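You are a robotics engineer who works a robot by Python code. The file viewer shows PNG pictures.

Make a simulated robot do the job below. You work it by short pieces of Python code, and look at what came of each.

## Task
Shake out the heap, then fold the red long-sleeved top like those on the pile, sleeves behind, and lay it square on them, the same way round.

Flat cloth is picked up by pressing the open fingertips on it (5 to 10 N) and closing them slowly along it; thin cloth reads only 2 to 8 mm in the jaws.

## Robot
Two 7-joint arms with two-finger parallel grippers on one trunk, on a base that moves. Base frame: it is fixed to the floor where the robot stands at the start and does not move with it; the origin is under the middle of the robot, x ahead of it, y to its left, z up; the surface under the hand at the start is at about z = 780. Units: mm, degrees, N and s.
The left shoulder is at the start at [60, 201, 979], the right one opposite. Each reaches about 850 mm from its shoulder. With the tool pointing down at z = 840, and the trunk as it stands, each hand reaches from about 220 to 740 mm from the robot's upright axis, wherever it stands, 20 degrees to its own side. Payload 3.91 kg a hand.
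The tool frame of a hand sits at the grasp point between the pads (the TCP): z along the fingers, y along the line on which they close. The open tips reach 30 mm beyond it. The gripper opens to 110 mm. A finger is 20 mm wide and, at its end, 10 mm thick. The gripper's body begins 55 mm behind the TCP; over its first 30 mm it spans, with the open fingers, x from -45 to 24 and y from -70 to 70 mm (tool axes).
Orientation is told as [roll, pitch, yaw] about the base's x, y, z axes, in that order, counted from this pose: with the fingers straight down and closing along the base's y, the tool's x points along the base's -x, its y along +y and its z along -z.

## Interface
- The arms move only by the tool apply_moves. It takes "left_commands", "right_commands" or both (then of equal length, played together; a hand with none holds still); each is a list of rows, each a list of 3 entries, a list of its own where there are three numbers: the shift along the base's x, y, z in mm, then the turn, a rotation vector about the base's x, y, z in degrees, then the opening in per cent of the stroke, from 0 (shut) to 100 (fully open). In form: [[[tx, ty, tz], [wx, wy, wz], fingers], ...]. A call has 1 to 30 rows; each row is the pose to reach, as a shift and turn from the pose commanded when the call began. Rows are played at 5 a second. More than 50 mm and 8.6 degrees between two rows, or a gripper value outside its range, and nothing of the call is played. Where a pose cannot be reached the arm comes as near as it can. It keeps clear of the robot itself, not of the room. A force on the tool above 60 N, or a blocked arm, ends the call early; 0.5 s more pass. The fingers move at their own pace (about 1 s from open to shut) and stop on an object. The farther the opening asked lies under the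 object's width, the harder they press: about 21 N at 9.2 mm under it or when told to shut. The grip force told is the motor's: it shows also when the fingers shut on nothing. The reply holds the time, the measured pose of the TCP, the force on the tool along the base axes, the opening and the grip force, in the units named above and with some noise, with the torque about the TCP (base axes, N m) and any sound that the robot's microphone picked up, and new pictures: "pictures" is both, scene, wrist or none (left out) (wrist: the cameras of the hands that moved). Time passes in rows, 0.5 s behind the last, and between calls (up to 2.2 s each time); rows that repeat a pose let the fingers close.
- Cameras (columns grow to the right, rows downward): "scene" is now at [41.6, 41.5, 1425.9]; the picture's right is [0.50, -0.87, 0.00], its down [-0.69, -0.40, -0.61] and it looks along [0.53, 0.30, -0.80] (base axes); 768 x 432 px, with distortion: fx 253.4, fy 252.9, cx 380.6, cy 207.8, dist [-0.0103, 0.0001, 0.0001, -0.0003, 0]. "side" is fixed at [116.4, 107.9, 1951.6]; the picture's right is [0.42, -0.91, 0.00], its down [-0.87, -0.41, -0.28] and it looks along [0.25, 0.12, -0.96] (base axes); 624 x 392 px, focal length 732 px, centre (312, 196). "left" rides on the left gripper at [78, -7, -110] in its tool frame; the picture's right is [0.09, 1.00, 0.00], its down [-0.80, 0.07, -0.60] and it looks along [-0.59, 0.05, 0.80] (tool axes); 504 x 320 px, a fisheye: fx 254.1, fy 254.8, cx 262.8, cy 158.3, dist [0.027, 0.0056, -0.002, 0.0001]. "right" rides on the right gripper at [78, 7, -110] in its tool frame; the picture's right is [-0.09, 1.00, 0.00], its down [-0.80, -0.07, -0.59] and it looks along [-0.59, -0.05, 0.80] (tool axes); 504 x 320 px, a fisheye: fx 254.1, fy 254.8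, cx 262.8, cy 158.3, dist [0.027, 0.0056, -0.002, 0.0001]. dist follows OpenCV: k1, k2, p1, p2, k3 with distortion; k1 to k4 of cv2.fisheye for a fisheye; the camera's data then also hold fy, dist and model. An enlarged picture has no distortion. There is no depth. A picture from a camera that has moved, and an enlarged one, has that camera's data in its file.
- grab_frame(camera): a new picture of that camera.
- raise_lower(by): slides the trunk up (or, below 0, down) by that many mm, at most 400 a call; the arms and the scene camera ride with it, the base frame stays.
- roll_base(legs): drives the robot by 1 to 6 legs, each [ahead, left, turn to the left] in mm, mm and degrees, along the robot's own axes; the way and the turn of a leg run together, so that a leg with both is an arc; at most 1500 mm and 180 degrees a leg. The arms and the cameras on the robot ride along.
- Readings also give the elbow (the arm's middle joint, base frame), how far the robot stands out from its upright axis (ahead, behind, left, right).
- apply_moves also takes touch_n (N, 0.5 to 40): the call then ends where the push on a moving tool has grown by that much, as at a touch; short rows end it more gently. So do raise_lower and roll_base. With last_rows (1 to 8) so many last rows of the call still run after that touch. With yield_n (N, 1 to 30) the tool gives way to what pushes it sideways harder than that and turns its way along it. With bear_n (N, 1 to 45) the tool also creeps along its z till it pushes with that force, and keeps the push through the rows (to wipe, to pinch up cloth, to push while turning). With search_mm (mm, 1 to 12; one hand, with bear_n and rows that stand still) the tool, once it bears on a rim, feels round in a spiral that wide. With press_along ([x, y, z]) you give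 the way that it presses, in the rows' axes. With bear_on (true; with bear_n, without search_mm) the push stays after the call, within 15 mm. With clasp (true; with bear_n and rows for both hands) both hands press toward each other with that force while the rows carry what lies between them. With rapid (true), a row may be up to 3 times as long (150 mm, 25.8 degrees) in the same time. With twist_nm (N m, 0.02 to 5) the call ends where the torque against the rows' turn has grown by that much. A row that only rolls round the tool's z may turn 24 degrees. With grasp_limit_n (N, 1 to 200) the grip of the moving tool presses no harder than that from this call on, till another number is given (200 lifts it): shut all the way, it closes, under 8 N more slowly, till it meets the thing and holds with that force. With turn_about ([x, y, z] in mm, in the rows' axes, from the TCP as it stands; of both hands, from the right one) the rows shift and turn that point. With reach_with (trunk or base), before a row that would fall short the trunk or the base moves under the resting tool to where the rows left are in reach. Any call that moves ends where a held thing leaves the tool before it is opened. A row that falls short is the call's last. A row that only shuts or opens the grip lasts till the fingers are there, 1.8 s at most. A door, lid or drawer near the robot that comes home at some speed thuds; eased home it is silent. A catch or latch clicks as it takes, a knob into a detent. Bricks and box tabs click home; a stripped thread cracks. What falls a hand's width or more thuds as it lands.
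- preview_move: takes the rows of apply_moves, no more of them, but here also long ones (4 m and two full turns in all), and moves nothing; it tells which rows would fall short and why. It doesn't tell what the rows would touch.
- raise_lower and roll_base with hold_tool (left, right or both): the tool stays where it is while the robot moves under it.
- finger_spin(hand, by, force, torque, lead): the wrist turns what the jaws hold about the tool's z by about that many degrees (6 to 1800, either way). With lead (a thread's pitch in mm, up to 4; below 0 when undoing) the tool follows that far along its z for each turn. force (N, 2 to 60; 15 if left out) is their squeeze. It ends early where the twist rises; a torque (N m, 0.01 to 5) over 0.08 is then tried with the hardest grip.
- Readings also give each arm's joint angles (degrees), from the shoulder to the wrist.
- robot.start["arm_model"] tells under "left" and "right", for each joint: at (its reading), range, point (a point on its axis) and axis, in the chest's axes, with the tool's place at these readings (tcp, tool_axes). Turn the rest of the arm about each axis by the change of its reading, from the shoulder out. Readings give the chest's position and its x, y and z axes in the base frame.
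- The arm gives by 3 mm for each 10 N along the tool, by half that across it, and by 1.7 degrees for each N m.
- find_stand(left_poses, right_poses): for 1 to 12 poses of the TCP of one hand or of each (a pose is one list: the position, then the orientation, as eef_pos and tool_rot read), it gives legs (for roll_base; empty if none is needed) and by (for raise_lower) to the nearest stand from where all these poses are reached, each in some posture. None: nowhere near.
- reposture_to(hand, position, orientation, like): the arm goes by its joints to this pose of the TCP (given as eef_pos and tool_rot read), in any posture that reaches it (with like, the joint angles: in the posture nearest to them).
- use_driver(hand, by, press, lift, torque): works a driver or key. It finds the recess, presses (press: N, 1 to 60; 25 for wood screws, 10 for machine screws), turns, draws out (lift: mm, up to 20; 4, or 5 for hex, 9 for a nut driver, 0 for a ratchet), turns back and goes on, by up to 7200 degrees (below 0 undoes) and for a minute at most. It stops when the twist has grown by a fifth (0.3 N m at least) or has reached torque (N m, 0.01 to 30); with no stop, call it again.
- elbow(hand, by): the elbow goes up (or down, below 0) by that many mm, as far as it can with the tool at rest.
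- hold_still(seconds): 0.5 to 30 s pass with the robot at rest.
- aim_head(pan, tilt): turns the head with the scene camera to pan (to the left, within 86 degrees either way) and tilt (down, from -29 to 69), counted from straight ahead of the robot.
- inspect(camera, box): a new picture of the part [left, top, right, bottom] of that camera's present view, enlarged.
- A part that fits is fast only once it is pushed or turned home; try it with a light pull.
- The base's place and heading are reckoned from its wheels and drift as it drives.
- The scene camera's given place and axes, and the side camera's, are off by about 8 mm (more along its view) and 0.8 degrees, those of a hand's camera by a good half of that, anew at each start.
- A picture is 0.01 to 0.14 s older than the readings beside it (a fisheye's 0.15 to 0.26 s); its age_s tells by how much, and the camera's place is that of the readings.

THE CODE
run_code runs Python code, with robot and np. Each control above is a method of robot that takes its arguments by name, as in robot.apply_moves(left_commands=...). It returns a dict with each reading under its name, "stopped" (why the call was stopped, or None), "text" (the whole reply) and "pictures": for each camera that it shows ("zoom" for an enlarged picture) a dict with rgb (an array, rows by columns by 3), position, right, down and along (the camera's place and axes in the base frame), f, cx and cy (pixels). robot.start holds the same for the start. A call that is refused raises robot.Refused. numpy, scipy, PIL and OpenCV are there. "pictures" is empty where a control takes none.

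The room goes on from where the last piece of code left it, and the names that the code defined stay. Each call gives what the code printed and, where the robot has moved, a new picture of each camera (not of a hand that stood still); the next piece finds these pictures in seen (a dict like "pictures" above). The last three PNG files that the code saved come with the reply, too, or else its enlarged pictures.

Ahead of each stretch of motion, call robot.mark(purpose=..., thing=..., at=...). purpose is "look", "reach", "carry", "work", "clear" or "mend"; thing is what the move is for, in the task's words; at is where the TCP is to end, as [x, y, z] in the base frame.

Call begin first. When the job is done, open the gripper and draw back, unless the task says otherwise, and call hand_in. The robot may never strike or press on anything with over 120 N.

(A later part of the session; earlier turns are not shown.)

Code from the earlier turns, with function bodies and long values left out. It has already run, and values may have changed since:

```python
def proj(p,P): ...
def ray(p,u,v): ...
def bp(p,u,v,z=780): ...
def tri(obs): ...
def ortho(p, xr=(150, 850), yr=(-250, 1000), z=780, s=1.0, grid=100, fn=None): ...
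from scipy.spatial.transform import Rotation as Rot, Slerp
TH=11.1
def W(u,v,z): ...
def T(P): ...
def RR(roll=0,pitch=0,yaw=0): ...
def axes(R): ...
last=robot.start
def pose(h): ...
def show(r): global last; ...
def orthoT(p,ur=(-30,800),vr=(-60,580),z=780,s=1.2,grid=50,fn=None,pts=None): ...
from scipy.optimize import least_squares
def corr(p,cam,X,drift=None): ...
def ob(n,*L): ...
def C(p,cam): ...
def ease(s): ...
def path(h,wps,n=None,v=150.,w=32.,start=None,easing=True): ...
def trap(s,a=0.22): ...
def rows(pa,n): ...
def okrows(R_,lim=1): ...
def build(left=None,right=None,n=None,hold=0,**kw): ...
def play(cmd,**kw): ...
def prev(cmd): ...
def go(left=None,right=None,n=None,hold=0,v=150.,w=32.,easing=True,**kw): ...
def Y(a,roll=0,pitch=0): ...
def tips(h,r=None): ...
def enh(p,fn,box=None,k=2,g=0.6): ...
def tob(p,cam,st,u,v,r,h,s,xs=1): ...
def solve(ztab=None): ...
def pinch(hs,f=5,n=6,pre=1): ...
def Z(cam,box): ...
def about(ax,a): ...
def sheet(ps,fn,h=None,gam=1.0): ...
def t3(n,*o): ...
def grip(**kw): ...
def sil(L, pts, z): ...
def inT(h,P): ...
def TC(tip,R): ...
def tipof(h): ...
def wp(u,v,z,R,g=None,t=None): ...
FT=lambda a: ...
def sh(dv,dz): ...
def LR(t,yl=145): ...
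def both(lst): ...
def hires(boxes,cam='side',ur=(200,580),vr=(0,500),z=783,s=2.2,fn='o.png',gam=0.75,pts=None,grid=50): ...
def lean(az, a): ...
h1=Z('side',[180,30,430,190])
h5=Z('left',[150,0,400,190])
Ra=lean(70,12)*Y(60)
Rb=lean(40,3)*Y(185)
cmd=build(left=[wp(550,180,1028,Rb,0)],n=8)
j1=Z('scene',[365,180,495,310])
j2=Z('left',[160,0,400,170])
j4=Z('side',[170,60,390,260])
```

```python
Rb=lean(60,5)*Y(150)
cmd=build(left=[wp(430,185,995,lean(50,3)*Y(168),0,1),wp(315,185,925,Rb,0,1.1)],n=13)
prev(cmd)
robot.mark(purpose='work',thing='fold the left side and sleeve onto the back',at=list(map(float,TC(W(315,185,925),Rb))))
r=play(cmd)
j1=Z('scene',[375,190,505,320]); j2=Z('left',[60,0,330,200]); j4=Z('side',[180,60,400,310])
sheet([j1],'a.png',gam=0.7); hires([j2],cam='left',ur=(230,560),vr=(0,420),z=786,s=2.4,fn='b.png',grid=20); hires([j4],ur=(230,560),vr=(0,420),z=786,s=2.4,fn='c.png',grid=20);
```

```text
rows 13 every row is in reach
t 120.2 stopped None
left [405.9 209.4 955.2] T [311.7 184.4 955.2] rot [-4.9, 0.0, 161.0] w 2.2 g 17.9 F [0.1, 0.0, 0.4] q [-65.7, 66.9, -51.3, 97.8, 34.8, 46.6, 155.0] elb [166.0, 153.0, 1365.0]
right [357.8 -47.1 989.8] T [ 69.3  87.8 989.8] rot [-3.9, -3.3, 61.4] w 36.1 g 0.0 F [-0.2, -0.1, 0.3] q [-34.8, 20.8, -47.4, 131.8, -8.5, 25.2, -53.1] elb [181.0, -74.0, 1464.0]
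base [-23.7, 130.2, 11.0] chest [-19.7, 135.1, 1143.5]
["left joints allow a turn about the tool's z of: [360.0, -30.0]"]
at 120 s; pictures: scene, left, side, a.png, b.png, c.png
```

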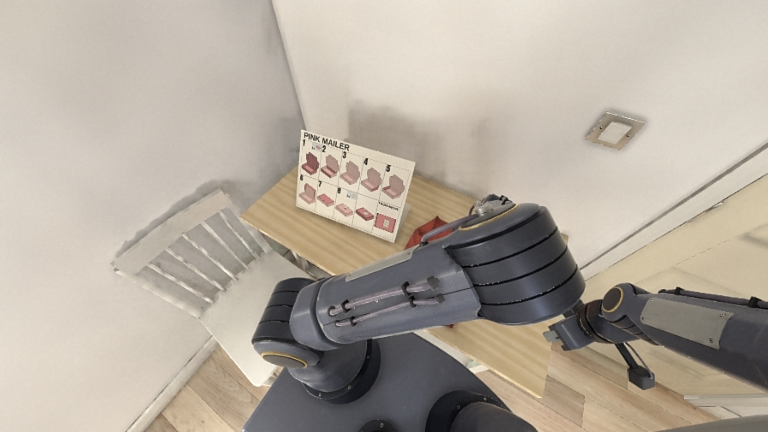

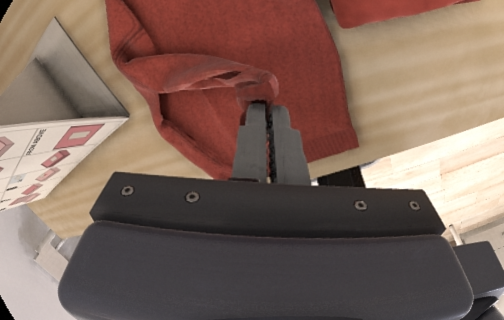

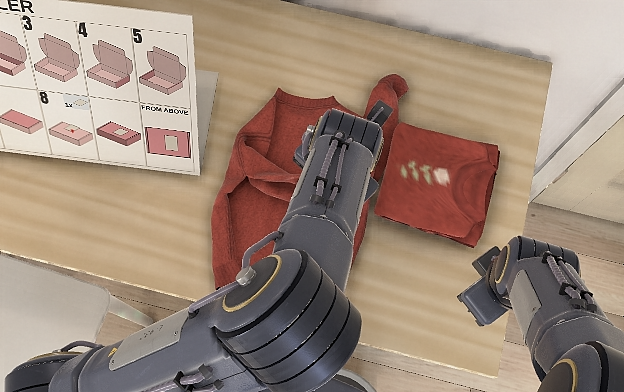

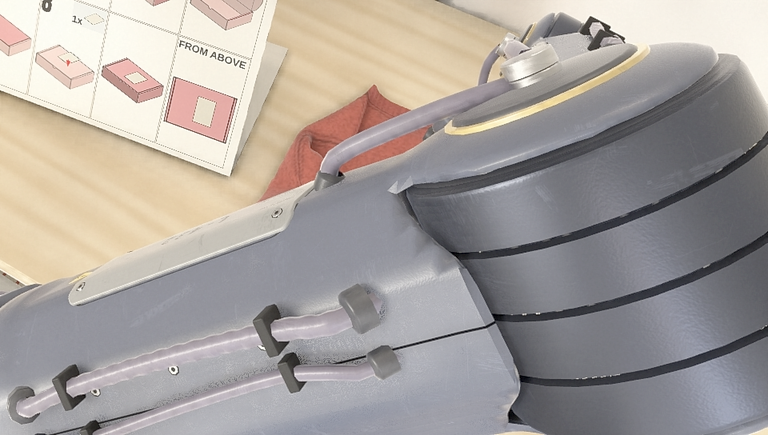

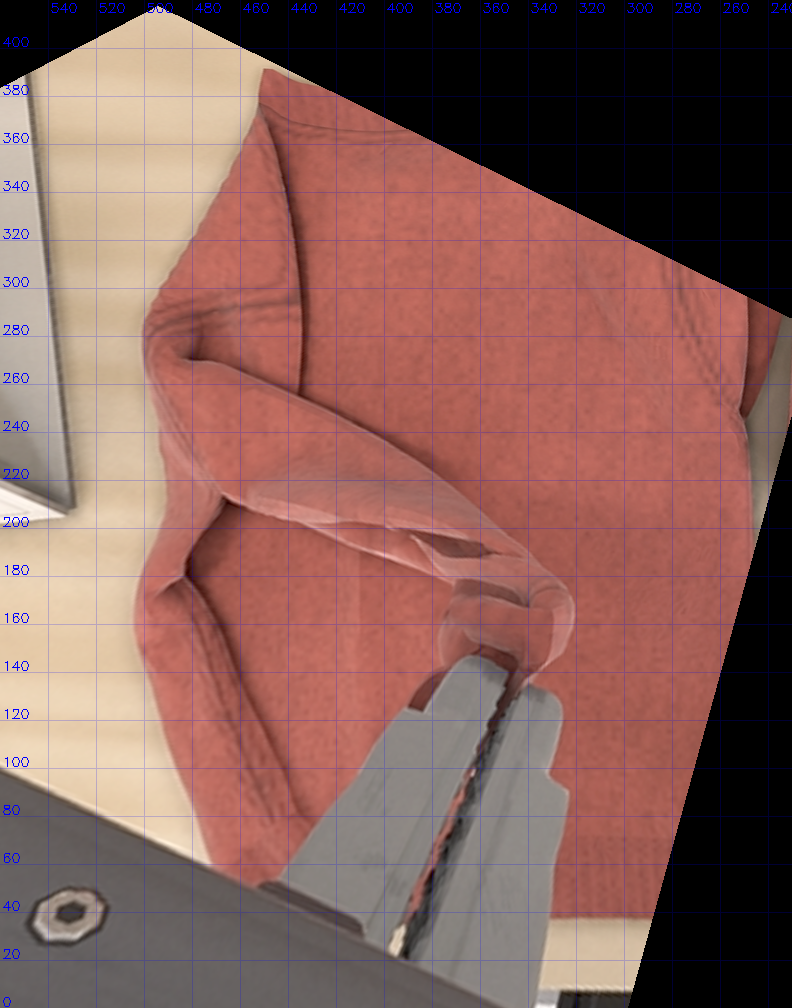

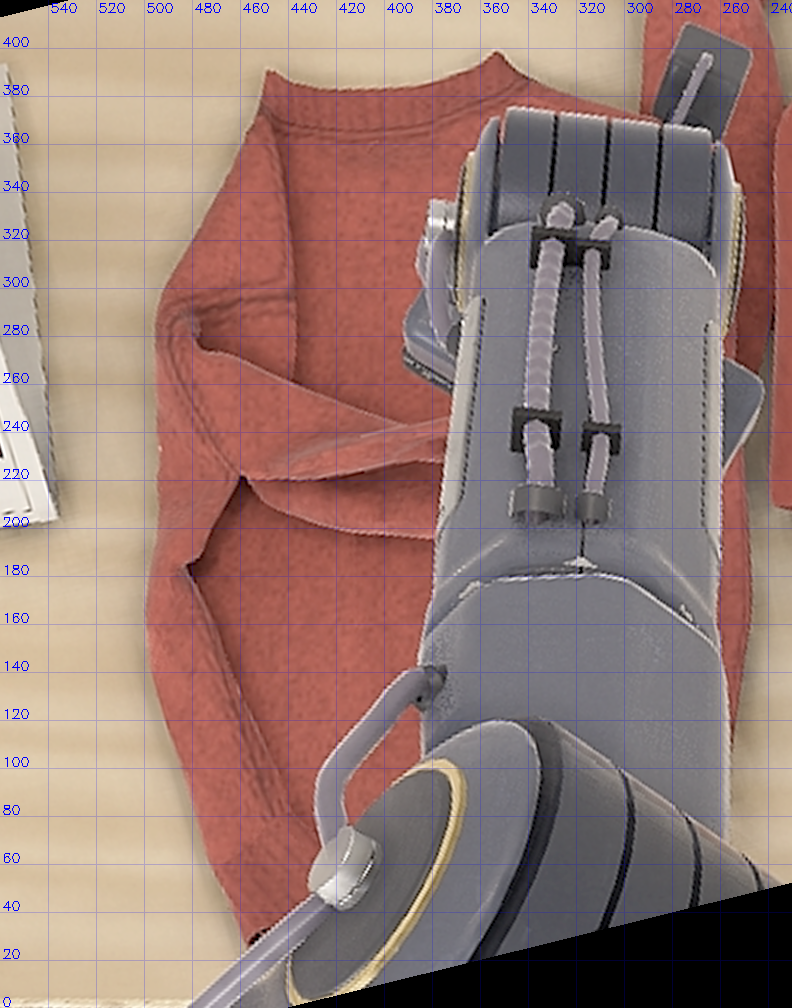

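```python
Rb=lean(60,5)*Y(142); Rc_=lean(30,10)*Y(115); Rd=lean(0,12)*Y(92)
cmd=build(left=[wp(287,196,912,Rb,0,0.7),wp(365,120,865,Rc_,0,1.2),wp(428,88,800,Rd,0,1.1)],n=17)
prev(cmd)
robot.mark(purpose='work',thing='lay the left sleeve down the back',at=list(map(float,TC(W(428,88,800),Rd))))
r=play(cmd)
j1=Z('scene',[375,190,505,320]); j2=Z('left',[20,0,330,240]); j4=Z('side',[180,60,400,310])
sheet([j1],'a.png',gam=0.7); sheet([j2],'b.png',gam=0.7); hires([j4],ur=(230,560),vr=(0,420),z=786,s=2.4,fn='c.png',grid=20);
```

```text
rows 17 every row is in reach
t 124.6 stopped None
left [282.4 304.4 829.5] T [428.7  81.5 829.5] rot [-11.8, 0.6, 103.3] w 2.2 g 17.4 F [-0.1, -0.5, 0.8] q [-34.3, 64.0, -21.7, 131.0, 12.2, -16.6, 103.2] elb [266.0, 286.0, 1341.0]
right [357.6 -46.7 989.9] T [ 69.7  87.7 989.9] rot [-3.9, -3.3, 61.4] w 36.1 g 0.0 F [0.0, -0.1, 0.6] q [-34.8, 20.8, -47.4, 131.8, -8.5, 25.2, -53.1] elb [181.0, -74.0, 1464.0]
base [-23.7, 130.2, 11.0] chest [-19.8, 135.6, 1143.5]
["left joints allow a turn about the tool's z of: [230.0, -180.0]"]
at 125 s; pictures: scene, left, side, a.png, b.png, c.png
```

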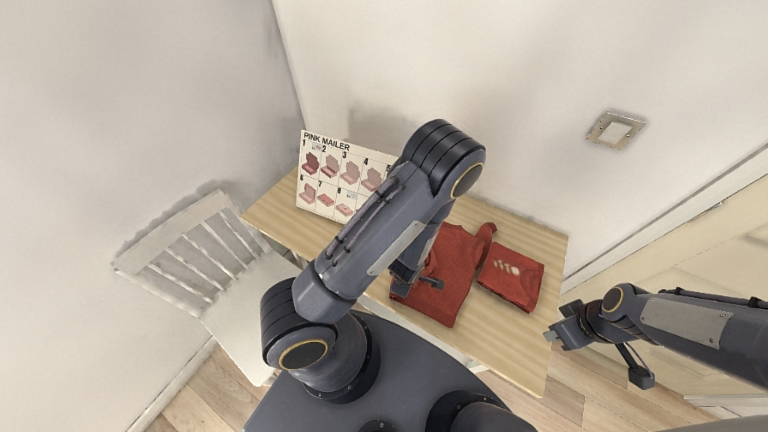

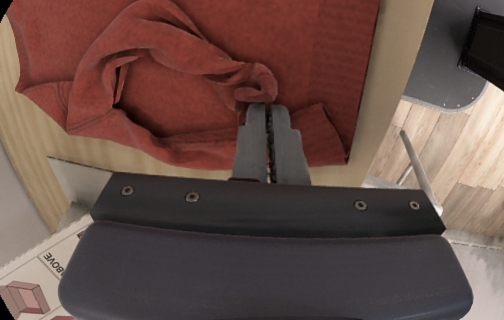

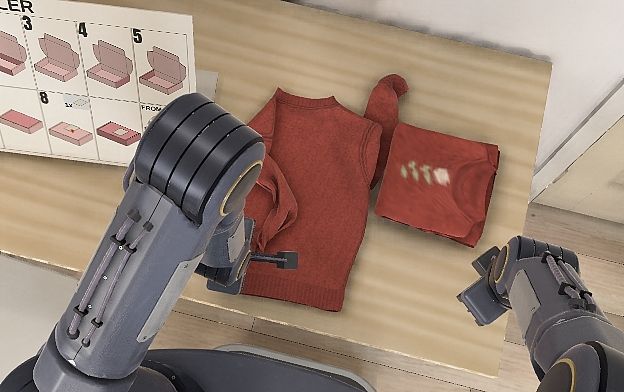

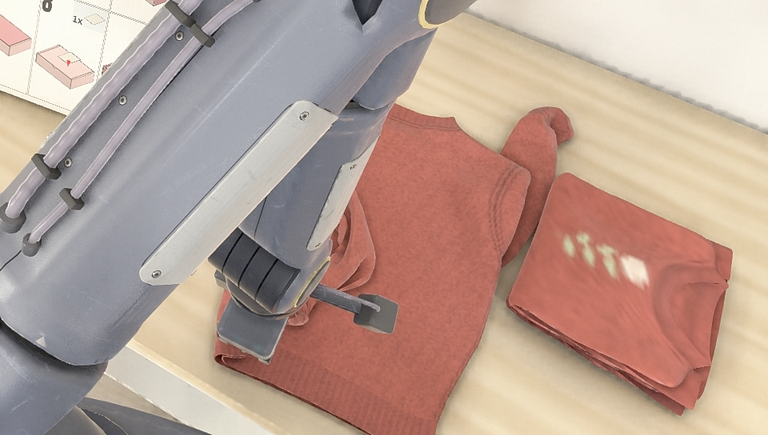

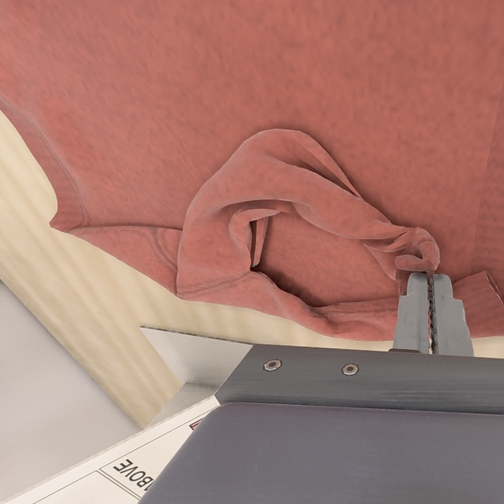

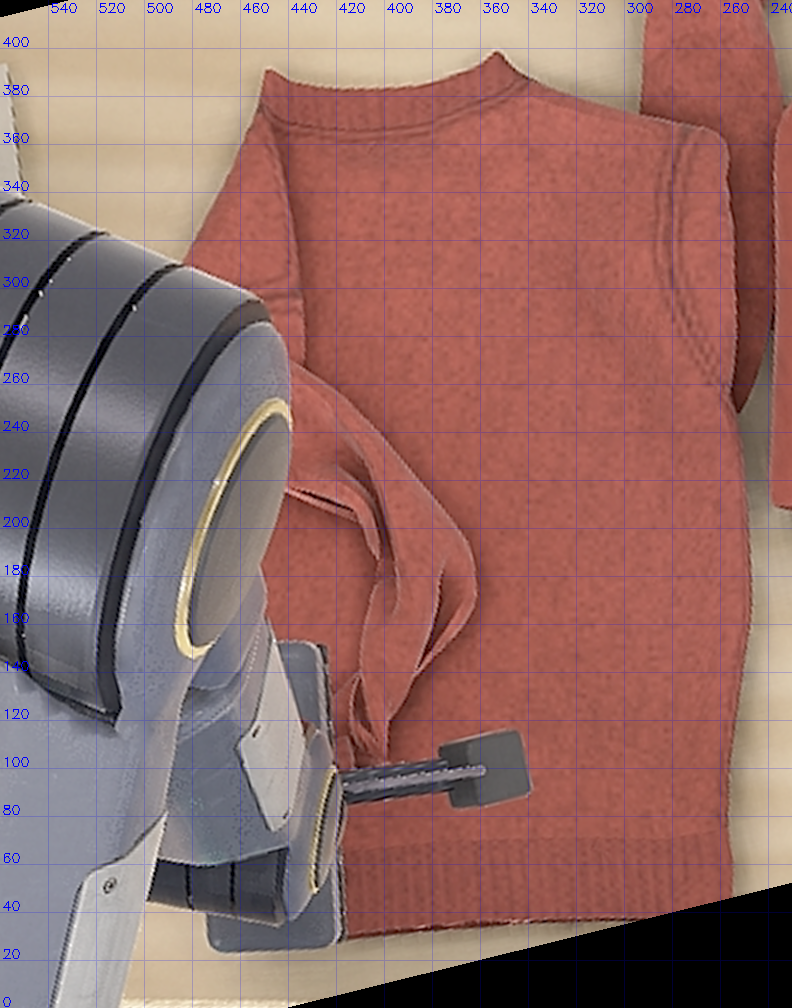

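```python
cmd=build(left=[wp(415,100,850,Y(150),0,1),wp(400,105,850,Y(215),0,1),wp(388,98,800,Y(270),0,1)],n=26)
prev(cmd)
```

```text
rows 30 every row is in reach
at 125 s; pictures: scene, side
```

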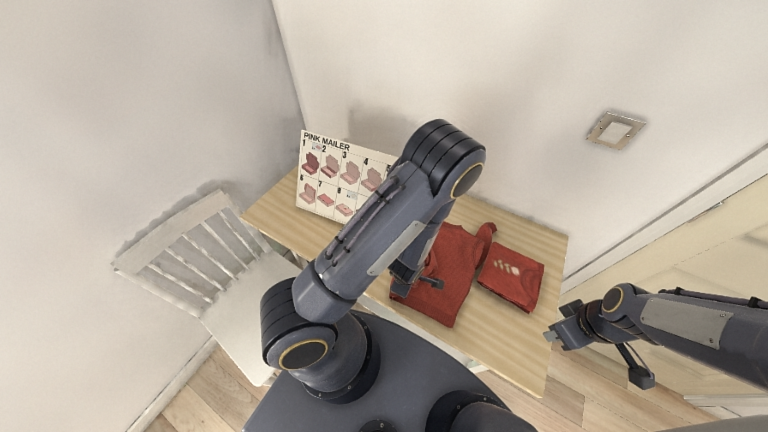

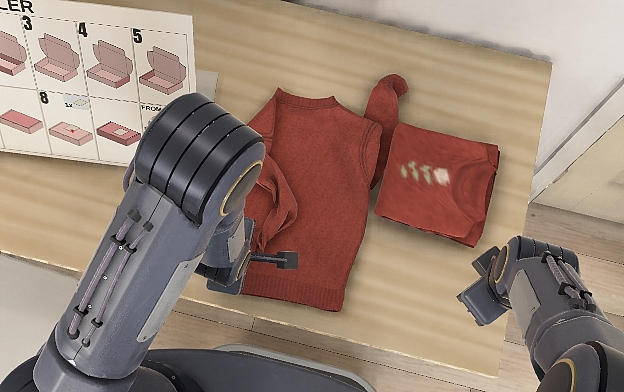

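```python
c1_=build(left=[wp(415,105,850,Y(150),0,1),wp(385,120,870,lean(-30,8)*Y(215),0,1),wp(345,130,870,lean(-35,14)*Y(270),0,0.9)],n=26)
prev(c1_)
for yl,ln in ((300,22),(320,22),(300,10)):
    cc=build(left=[wp(415,105,850,Y(150),0,1),wp(385,120,870,lean(-30,8)*Y(215),0,1),wp(345,130,870,lean(-35,14)*Y(270),0,0.9),wp(255,128,800,lean(-40,ln)*Y(yl),0,0.9)],n=26)
    x=cc['left_commands']; x=x[1::2]+[x[-1]]
    print(yl,ln,robot.preview_move(left_commands=x)['text'])
```

```text
rows 29 every row is in reach
300 22 every row is in reach
320 22 every row is in reach
300 10 every row is in reach
at 125 s; pictures: scene, side
```

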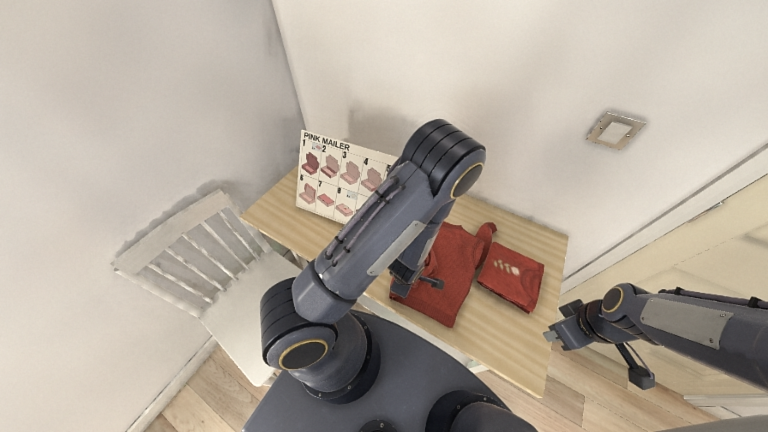

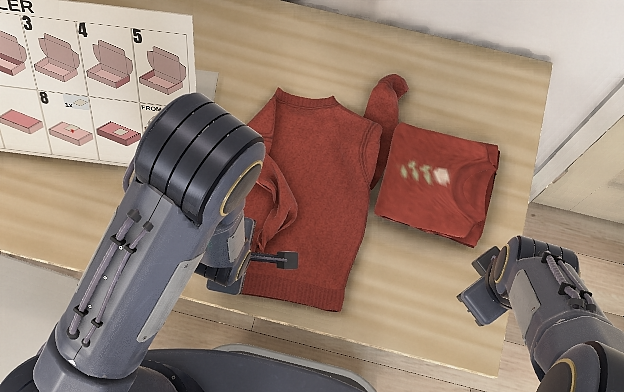

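```python
robot.mark(purpose='mend',thing='untwist the left sleeve',at=list(map(float,W(345,130,900))))
r=play(c1_)
j1=Z('scene',[375,190,505,320]); j2=Z('left',[150,0,450,240]); j4=Z('side',[180,60,400,310])
sheet([j1],'a.png',gam=0.7); sheet([j2],'b.png',gam=0.7); hires([j4],ur=(230,560),vr=(0,420),z=786,s=2.4,fn='c.png',grid=20);
```

```text
t 131.9 stopped None
left [339.9 233.6 897.8] T [348.2 124.3 897.8] rot [11.3, -7.9, -80.2] w 2.4 g 18.7 F [-0.2, -0.3, 0.4] q [-39.9, 52.4, -18.1, 122.6, 145.6, -2.6, 150.9] elb [217.0, 296.0, 1397.0]
right [357.6 -46.8 989.9] T [ 69.6  87.6 989.9] rot [-3.9, -3.3, 61.4] w 36.1 g 0.1 F [0.0, -0.2, 0.3] q [-34.6, 21.0, -47.2, 131.8, -8.4, 25.0, -53.2] elb [183.0, -74.0, 1465.0]
base [-23.7, 130.2, 11.0] chest [-19.9, 135.5, 1144.4]
["left joints allow a turn about the tool's z of: [360.0, -40.0]"]
at 132 s; pictures: scene, left, side, a.png, b.png, c.png
```

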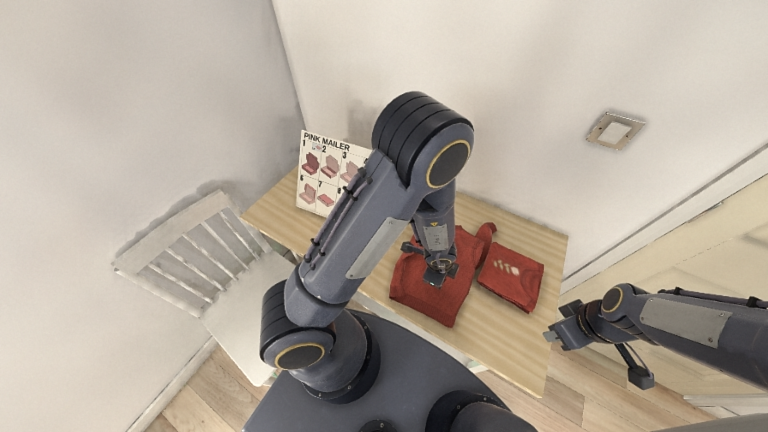

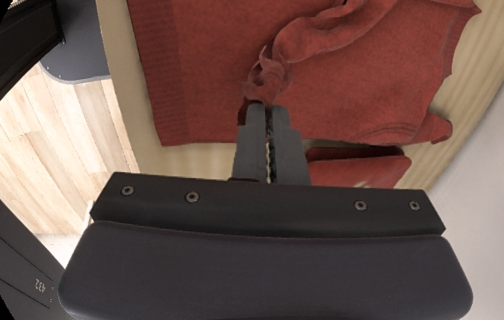

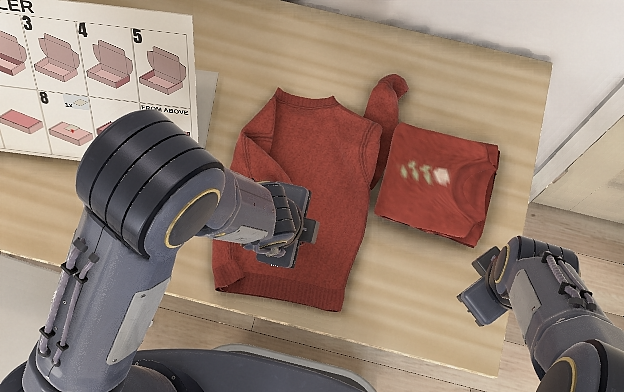

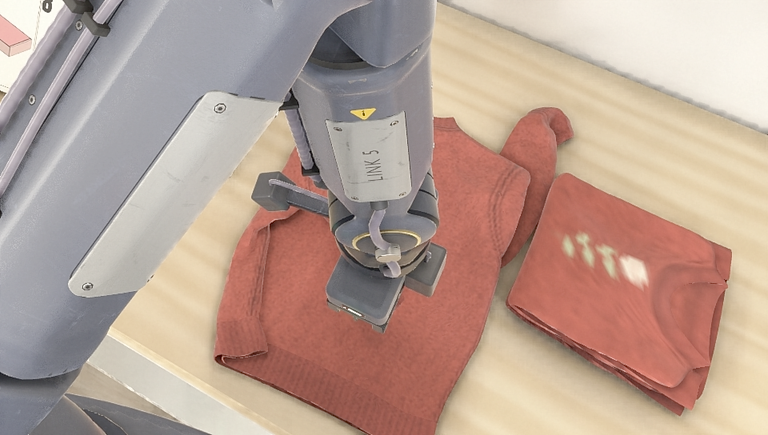

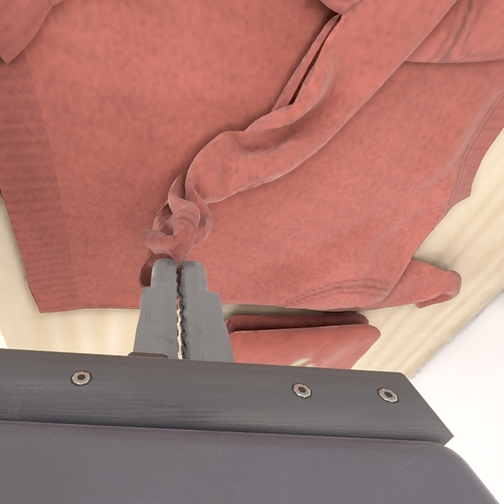

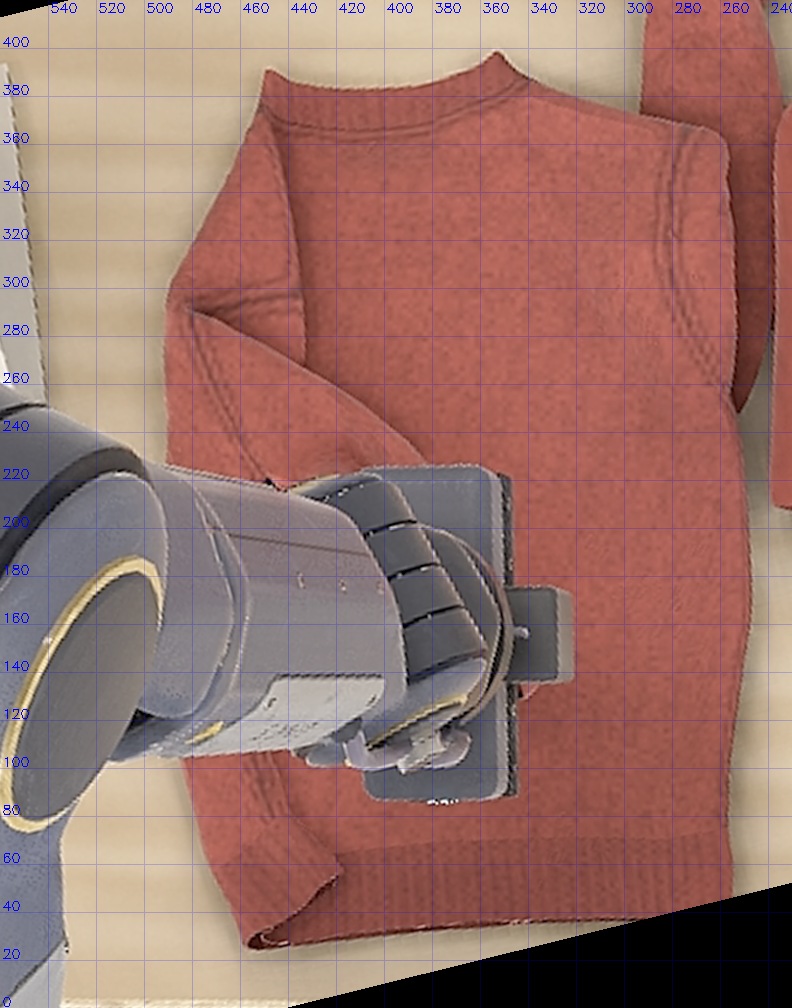

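```python
j2=Z('left',[230,20,320,110]); j3=Z('left',[265,0,375,80]); j5=Z('right',[250,120,400,220])
enh(j2,'a.png',k=1.8); enh(j3,'b.png',k=1.8); sheet([j5],'c.png',gam=0.7)
```

```text
at 132 s; pictures: a.png, b.png, c.png
```

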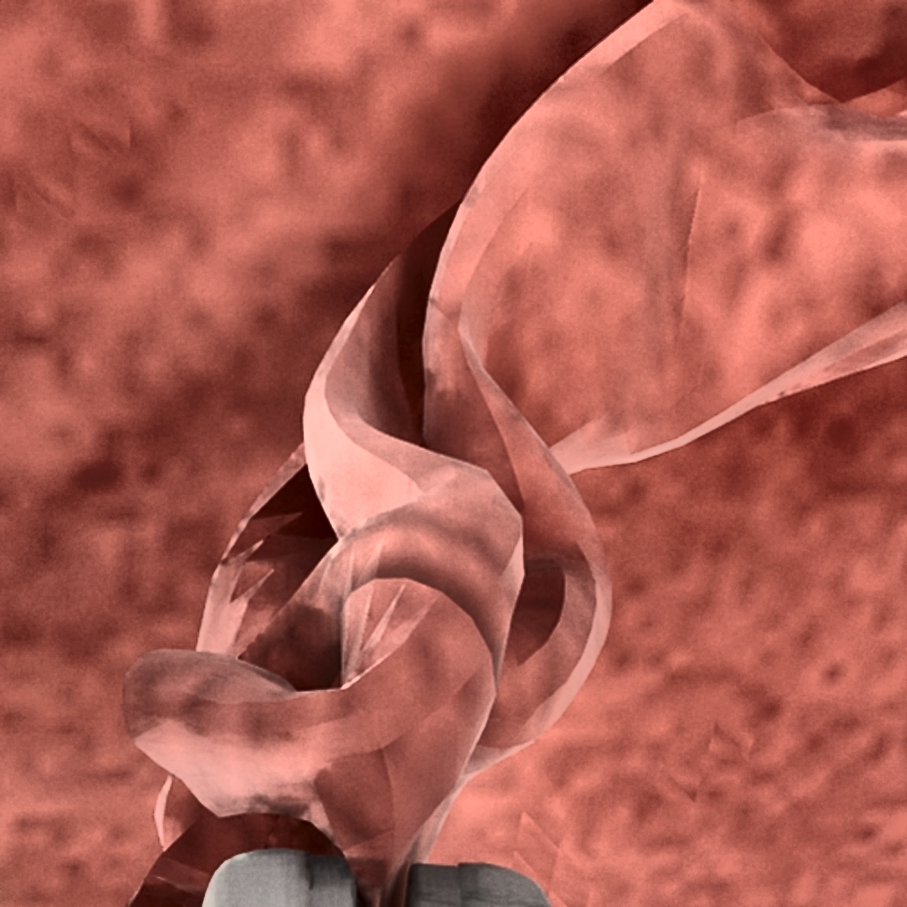

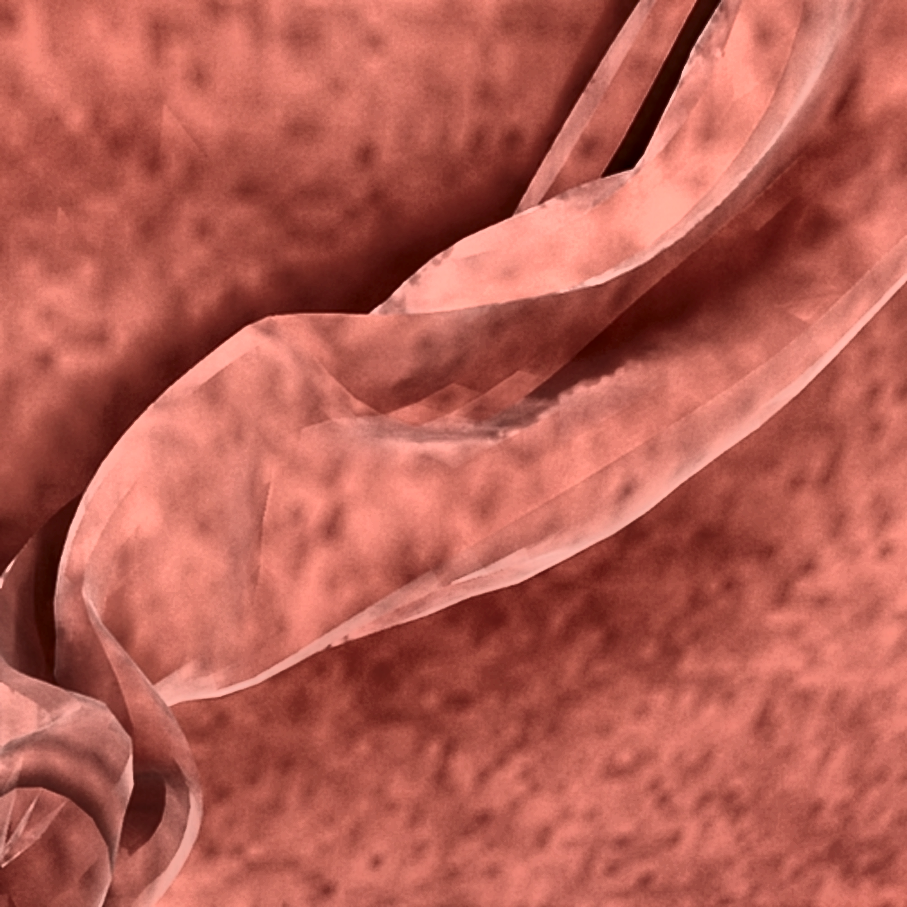

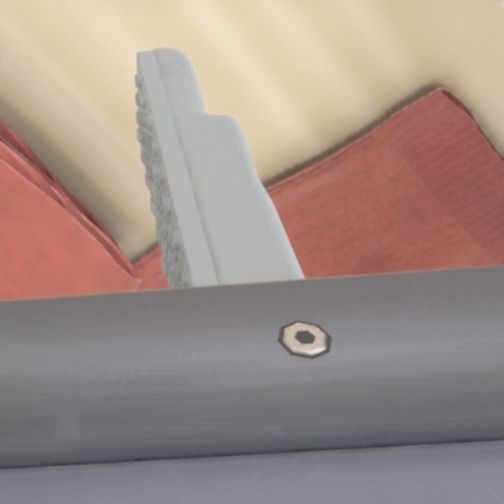

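```python
Re=lean(-40,18)*Y(305)
cmd=build(left=[wp(285,138,850,lean(-40,18)*Y(292),0,1),wp(247,138,796,Re,0,1)],n=10)
prev(cmd)
robot.mark(purpose='work',thing='lay the left sleeve across the back',at=list(map(float,TC(W(247,138,796),Re))))
r=play(cmd)
j1=Z('scene',[375,190,505,320]); j2=Z('left',[150,0,450,240]); j4=Z('side',[180,60,400,310])
sheet([j1],'a.png',gam=0.7); sheet([j2],'b.png',gam=0.7); hires([j4],ur=(200,560),vr=(0,420),z=786,s=2.4,fn='c.png',grid=20);
```

```text
rows 10 left hand would fall short: row 8, 9, 10 (row 8: joint 5, 7 at its end (1 is at the shoulder); short by 19.0 mm and 4.0 degrees; another posture of the arm reaches the last pose; with reach_with the robot looks for a place from which the rows are in reach)
t 133.8 stopped None
left [362.8 159.8 856.5] T [271.4 132.5 856.5] rot [6.3, -17.0, -50.9] w 2.4 g 18.4 F [-0.3, -0.2, 0.2] q [-46.6, 65.2, -17.2, 113.7, 165.1, 3.7, 171.4] elb [236.0, 228.0, 1354.0]
right [357.7 -46.9 989.9] T [ 69.5  87.7 989.9] rot [-3.9, -3.3, 61.4] w 36.1 g 0.2 F [-0.1, -0.3, 0.2] q [-34.6, 21.0, -47.2, 131.8, -8.4, 25.0, -53.2] elb [183.0, -74.0, 1465.0]
base [-23.7, 130.2, 11.0] chest [-19.7, 135.4, 1144.4]
['left hand out of reach, approached as far as the arm can: row 8 (row 8: joint 5, 7 at its end (1 is at the shoulder); short by 19.0 mm and 4.0 degrees)', "left joints allow a turn about the tool's z of: [260.0, 0.0]"]
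at 134 s; pictures: scene, left, side, a.png, b.png, c.png
```

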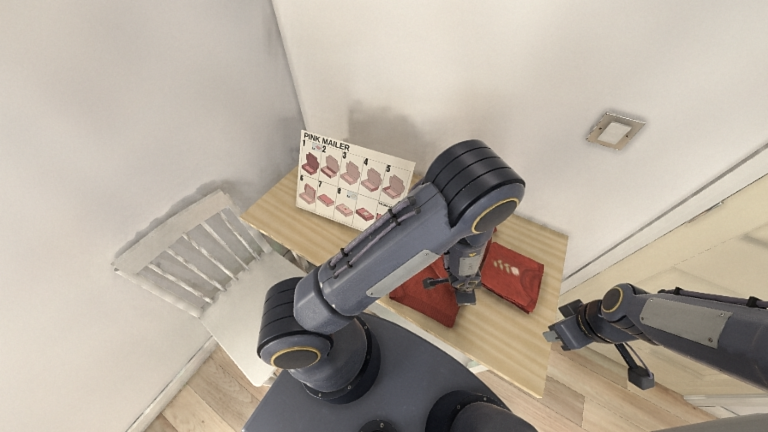

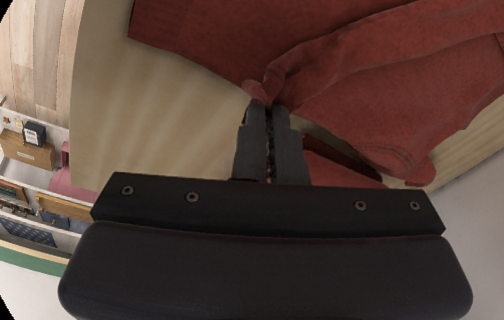

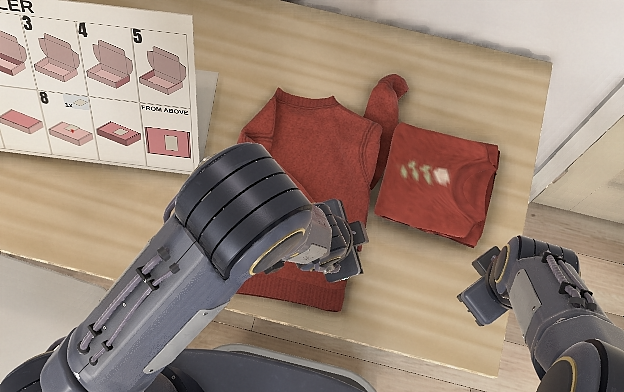

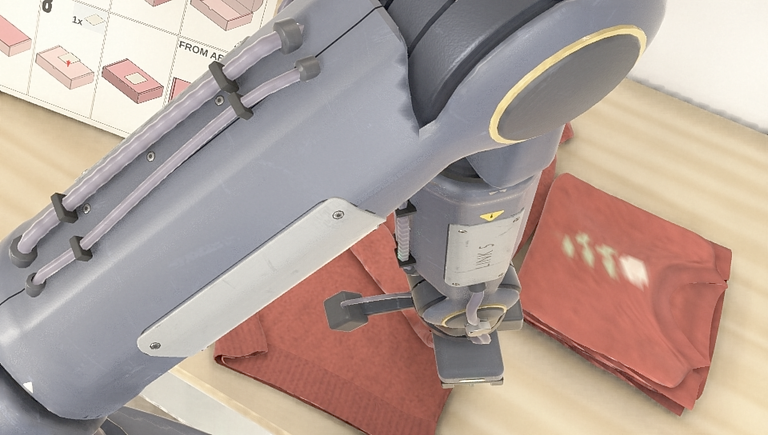

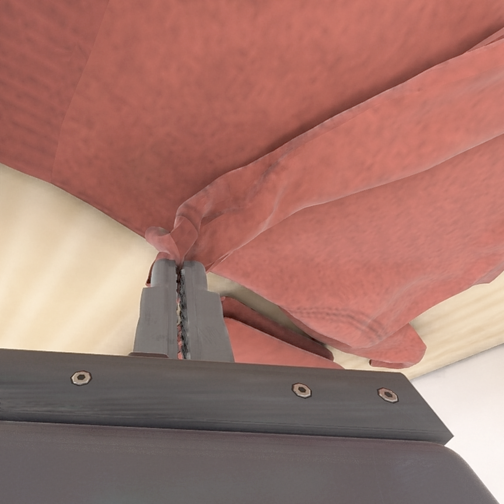

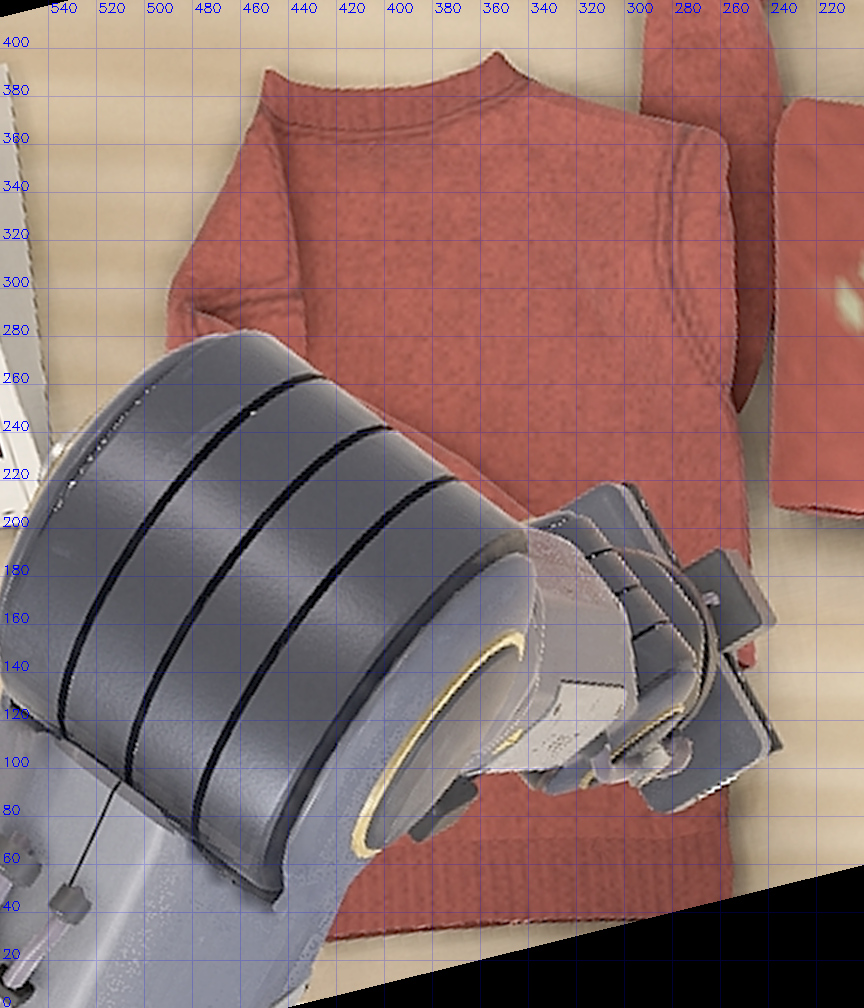

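```python
def ok(cmd):
    t=robot.preview_move(**cmd)['text']; n=len(list(cmd.values())[0])
    if 'every row is in reach' not in t: print('PREVIEW',n,t); return False
    return True
def run(cmd,**kw):
    assert ok(cmd)
    return play(cmd,**kw)
Re=lean(-40,18)*Y(283)
cmd=build(left=[wp(246,138,797,Re,0,0.9),wp(246,138,797,Re,24,0.6),wp(250,135,850,lean(-40,17)*Y(272),28,0.7),wp(340,125,900,lean(-35,14)*Y(215),29,1.5),wp(390,150,950,lean(-20,14)*Y(160),29,1.4)],n=27)
r=run(cmd)
```

```text
Traceback (most recent call last):
  File "code68", line 11, in <module>
    r=run(cmd)
  File "code68", line 7, in run
    assert ok(cmd)
           ~~^^^^^
  File "code68", line 3, in ok
    t=robot.preview_move(**cmd)['text']; n=len(list(cmd.values())[0])
      ~~~~~~~~~~~~~~~~~~^^^^^^^
Refused: the rows must be a list of 1 to 30 entries
at 134 s; pictures: none, as the robot has not moved
```

```python
def build(left=None,right=None,n=None,hold=0,lim=1,**kw):
    pas={h:path(h,w_,**kw) for h,w_ in (('left',left),('right',right)) if w_}
    n=n or max(2,int(np.ceil(max(p['T'] for p in pas.values())*5*1.15)))
    while True:
        Rw={h:rows(p,n) for h,p in pas.items()}
        if all(okrows(x,lim) for x in Rw.values()): break
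        n+=1
    for h in Rw: Rw[h]+= [Rw[h][-1]]*hold
    return {h+'_commands':x for h,x in Rw.items()}
cmd=build(left=[wp(246,138,797,Re,0,0.8),wp(246,138,797,Re,24,0.6),wp(250,135,855,lean(-40,17)*Y(270),28,0.7)],n=11)
r=run(cmd)
cmd=build(left=[wp(335,125,900,lean(-35,14)*Y(190),29,1.0),wp(395,160,945,lean(-20,16)*Y(105),29,1.0),wp(450,290,990,Y(5),29,1.3)],
          right=[(None,None,None,1.0),wp(120,100,970,Y(25),30,1.0),wp(232,125,990,Y(-28),30,1.3)],n=24,lim=2.2)
robot.mark(purpose='reach',thing='left shoulder and left cuff of the red top',at=list(map(float,W(450,290,880))))
r=run(cmd,rapid=True)
```

```text
t 136.6 stopped None
left [361.5 142.8 884. ] T [254.9 128.  884. ] rot [13.2, -10.4, -80.4] w 27.5 g 0.2 F [-0.1, -0.4, 0.3] q [-49.4, 61.4, -15.8, 112.8, 151.5, -3.6, 157.9] elb [218.0, 229.0, 1374.0]
right [357.7 -47.  989.8] T [ 69.4  87.7 989.8] rot [-3.9, -3.3, 61.4] w 36.1 g 0.0 F [0.2, -0.1, 0.5] q [-34.5, 21.0, -47.2, 131.8, -8.4, 25.0, -53.2] elb [183.0, -74.0, 1465.0]
base [-23.7, 130.2, 11.0] chest [-19.8, 135.2, 1144.4]
["left joints allow a turn about the tool's z of: [360.0, -20.0]"]
PREVIEW 24 left hand would fall short: row 16, 17, 18, 19, 20, 21, 22, 23, 24 (row 16: joint 5, 7 at its end (1 is at the shoulder); short by 5.0 mm and 114.0 degrees; another posture of the arm reaches the last pose; with reach_with the robot looks for a place from which the rows are in reach)
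Traceback (most recent call last):
  File "code69", line 16, in <module>
    r=run(cmd,rapid=True)
  File "code68", line 7, in run
    assert ok(cmd)
           ~~^^^^^
AssertionError
at 137 s; pictures: scene, left, side
```

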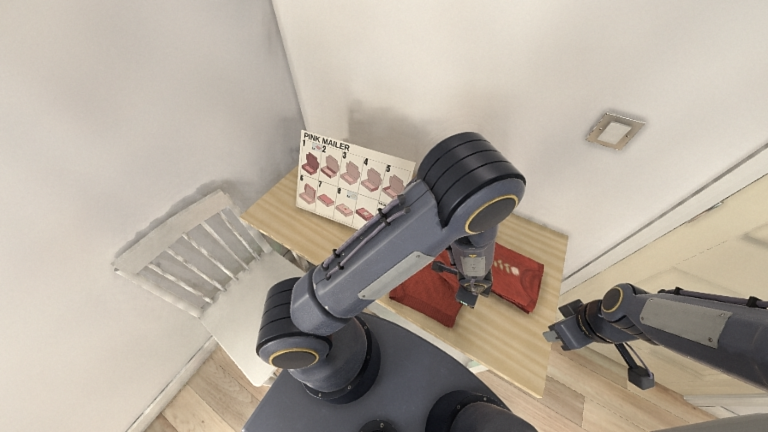

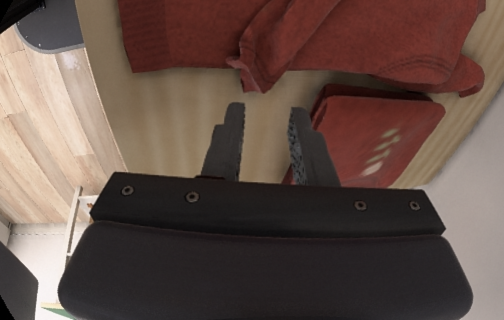

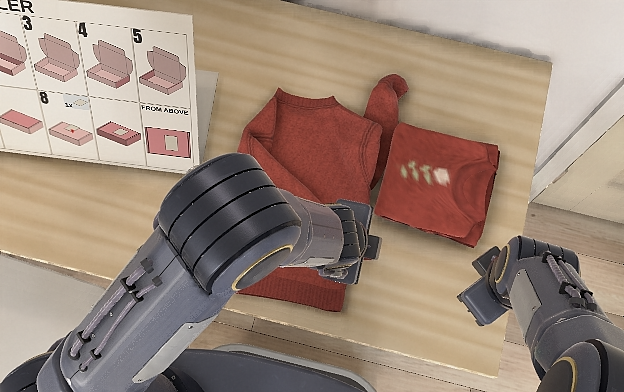

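```python
AM=robot.start['arm_model']
def fk(h,q,r=None):
    r=r or last; m=AM[h]; R=np.eye(3); t=np.zeros(3); pts=[]
    for i in range(7):
        p=np.array(m['point'][i]); pts.append(R@p+t)
        Ri=Rot.from_rotvec(np.array(m['axis'][i])/np.linalg.norm(m['axis'][i])*np.radians(q[i]-m['at'][i])).as_matrix()
        t=t+R@(p-Ri@p); R=R@Ri
    Cc=np.array(r['chest axes']).T; c=np.array(r['chest position'])
    return Cc@(R@np.array(m['tcp'])+t)+c, Cc@R@np.array(m['tool_axes']).T, [Cc@p+c for p in pts]
def ik(h,P,R,q0,wq=0.02):
    A=axes(R); lo,hi=np.array(AM[h]['range']).T
    def res(q):
        p,a,_=fk(h,q); return np.concatenate([p-P,Rot.from_matrix(a@A.T).as_rotvec(degrees=True)*3,(q-q0)*wq])
    s=least_squares(res,np.clip(q0,lo+1,hi-1),bounds=(lo,hi)); return s.x,np.abs(s.fun[:6]).max()
q=np.array(last['left_joint angles']); print(fk('left',q)[0],last['left_eef_pos'])
tg=TC(W(450,290,990),Y(5))
q1_,e=ik('left',tg,Y(5),np.array([-15,45,0,85,-15,60,10.]),0.05); print(np.round(q1_,1),e)
for s in np.linspace(0,1,7):
    p,a,pts=fk('left',q+(q1_-q)*s); print(T(p+30*a[:,2]),T(pts[5]),T(pts[3]))
h5=Z('left',[180,0,340,130]); sheet([h5],'a.png',gam=0.7)
```

```text
[360.53391498 142.69163044 883.9921977 ] [361.5, 142.8, 884.0]
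[-16.4  45.3  -8.1  82.  -16.4  57.8  24.8] 0.014069478066408923
[249.6 133.7 855.3] [ 291.8   81.1 1080.4] [ 365.3    4.5 1373.8]
[202.  194.3 897.5] [ 298.7  120.6 1098.6] [ 393.5   19.5 1378.1]
[174.2 224.1 941.4] [ 313.5  160.2 1119.5] [ 422.6   31.  1381.7]
[180.7 232.8 970.2] [ 336.3  198.5 1142.9] [ 452.3   38.9 1384.7]
[229.3 238.5 978.2] [ 367.   234.  1168.5] [ 481.9   43.3 1387.2]
[321.2 256.7 976.6] [ 405.2  265.  1195.9] [ 511.    44.2 1389.4]
[450. 290. 990.] [ 450.  290. 1225.] [ 539.2   41.6 1391.4]
at 137 s; pictures: a.png
```

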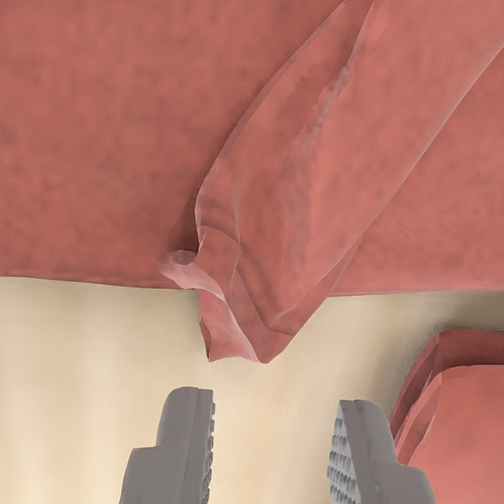

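```python
robot.mark(purpose='reach',thing='left shoulder of the red top',at=list(map(float,tg)))
r=robot.reposture_to(hand='left',position=list(map(float,tg)),orientation=[0,0,TH+5],like=list(map(float,q1_))); show(r)
h1=Z('side',[180,30,430,190]); h2=Z('side',[180,160,430,320])
hires([h1,h2],fn='a.png',ur=(190,560),vr=(0,480),z=786,grid=20)
h3=Z('scene',[375,195,515,335]); hires([h3],cam='scene',fn='b.png',ur=(190,560),vr=(0,480),z=786,grid=20);
```

```text
t 140.8 stopped None
left [ 483.   365.8 1019.5] T [ 450.4  290.1 1019.5] rot [0.3, 0.0, 16.1] w 27.5 g 0.0 F [-0.2, -0.3, 0.6] q [-17.3, 45.2, -9.1, 82.3, -16.1, 57.7, 24.8] elb [220.0, 404.0, 1392.0]
right [357.6 -46.4 990. ] T [ 70.   87.7 990. ] rot [-3.9, -3.3, 61.4] w 36.1 g 0.1 F [0.3, -0.2, 0.2] q [-34.8, 20.9, -47.3, 131.9, -8.5, 25.1, -53.1] elb [182.0, -74.0, 1464.0]
base [-23.7, 130.2, 11.0] chest [-19.6, 136.0, 1144.0]
at 141 s; pictures: scene, left, side, a.png, b.png
```

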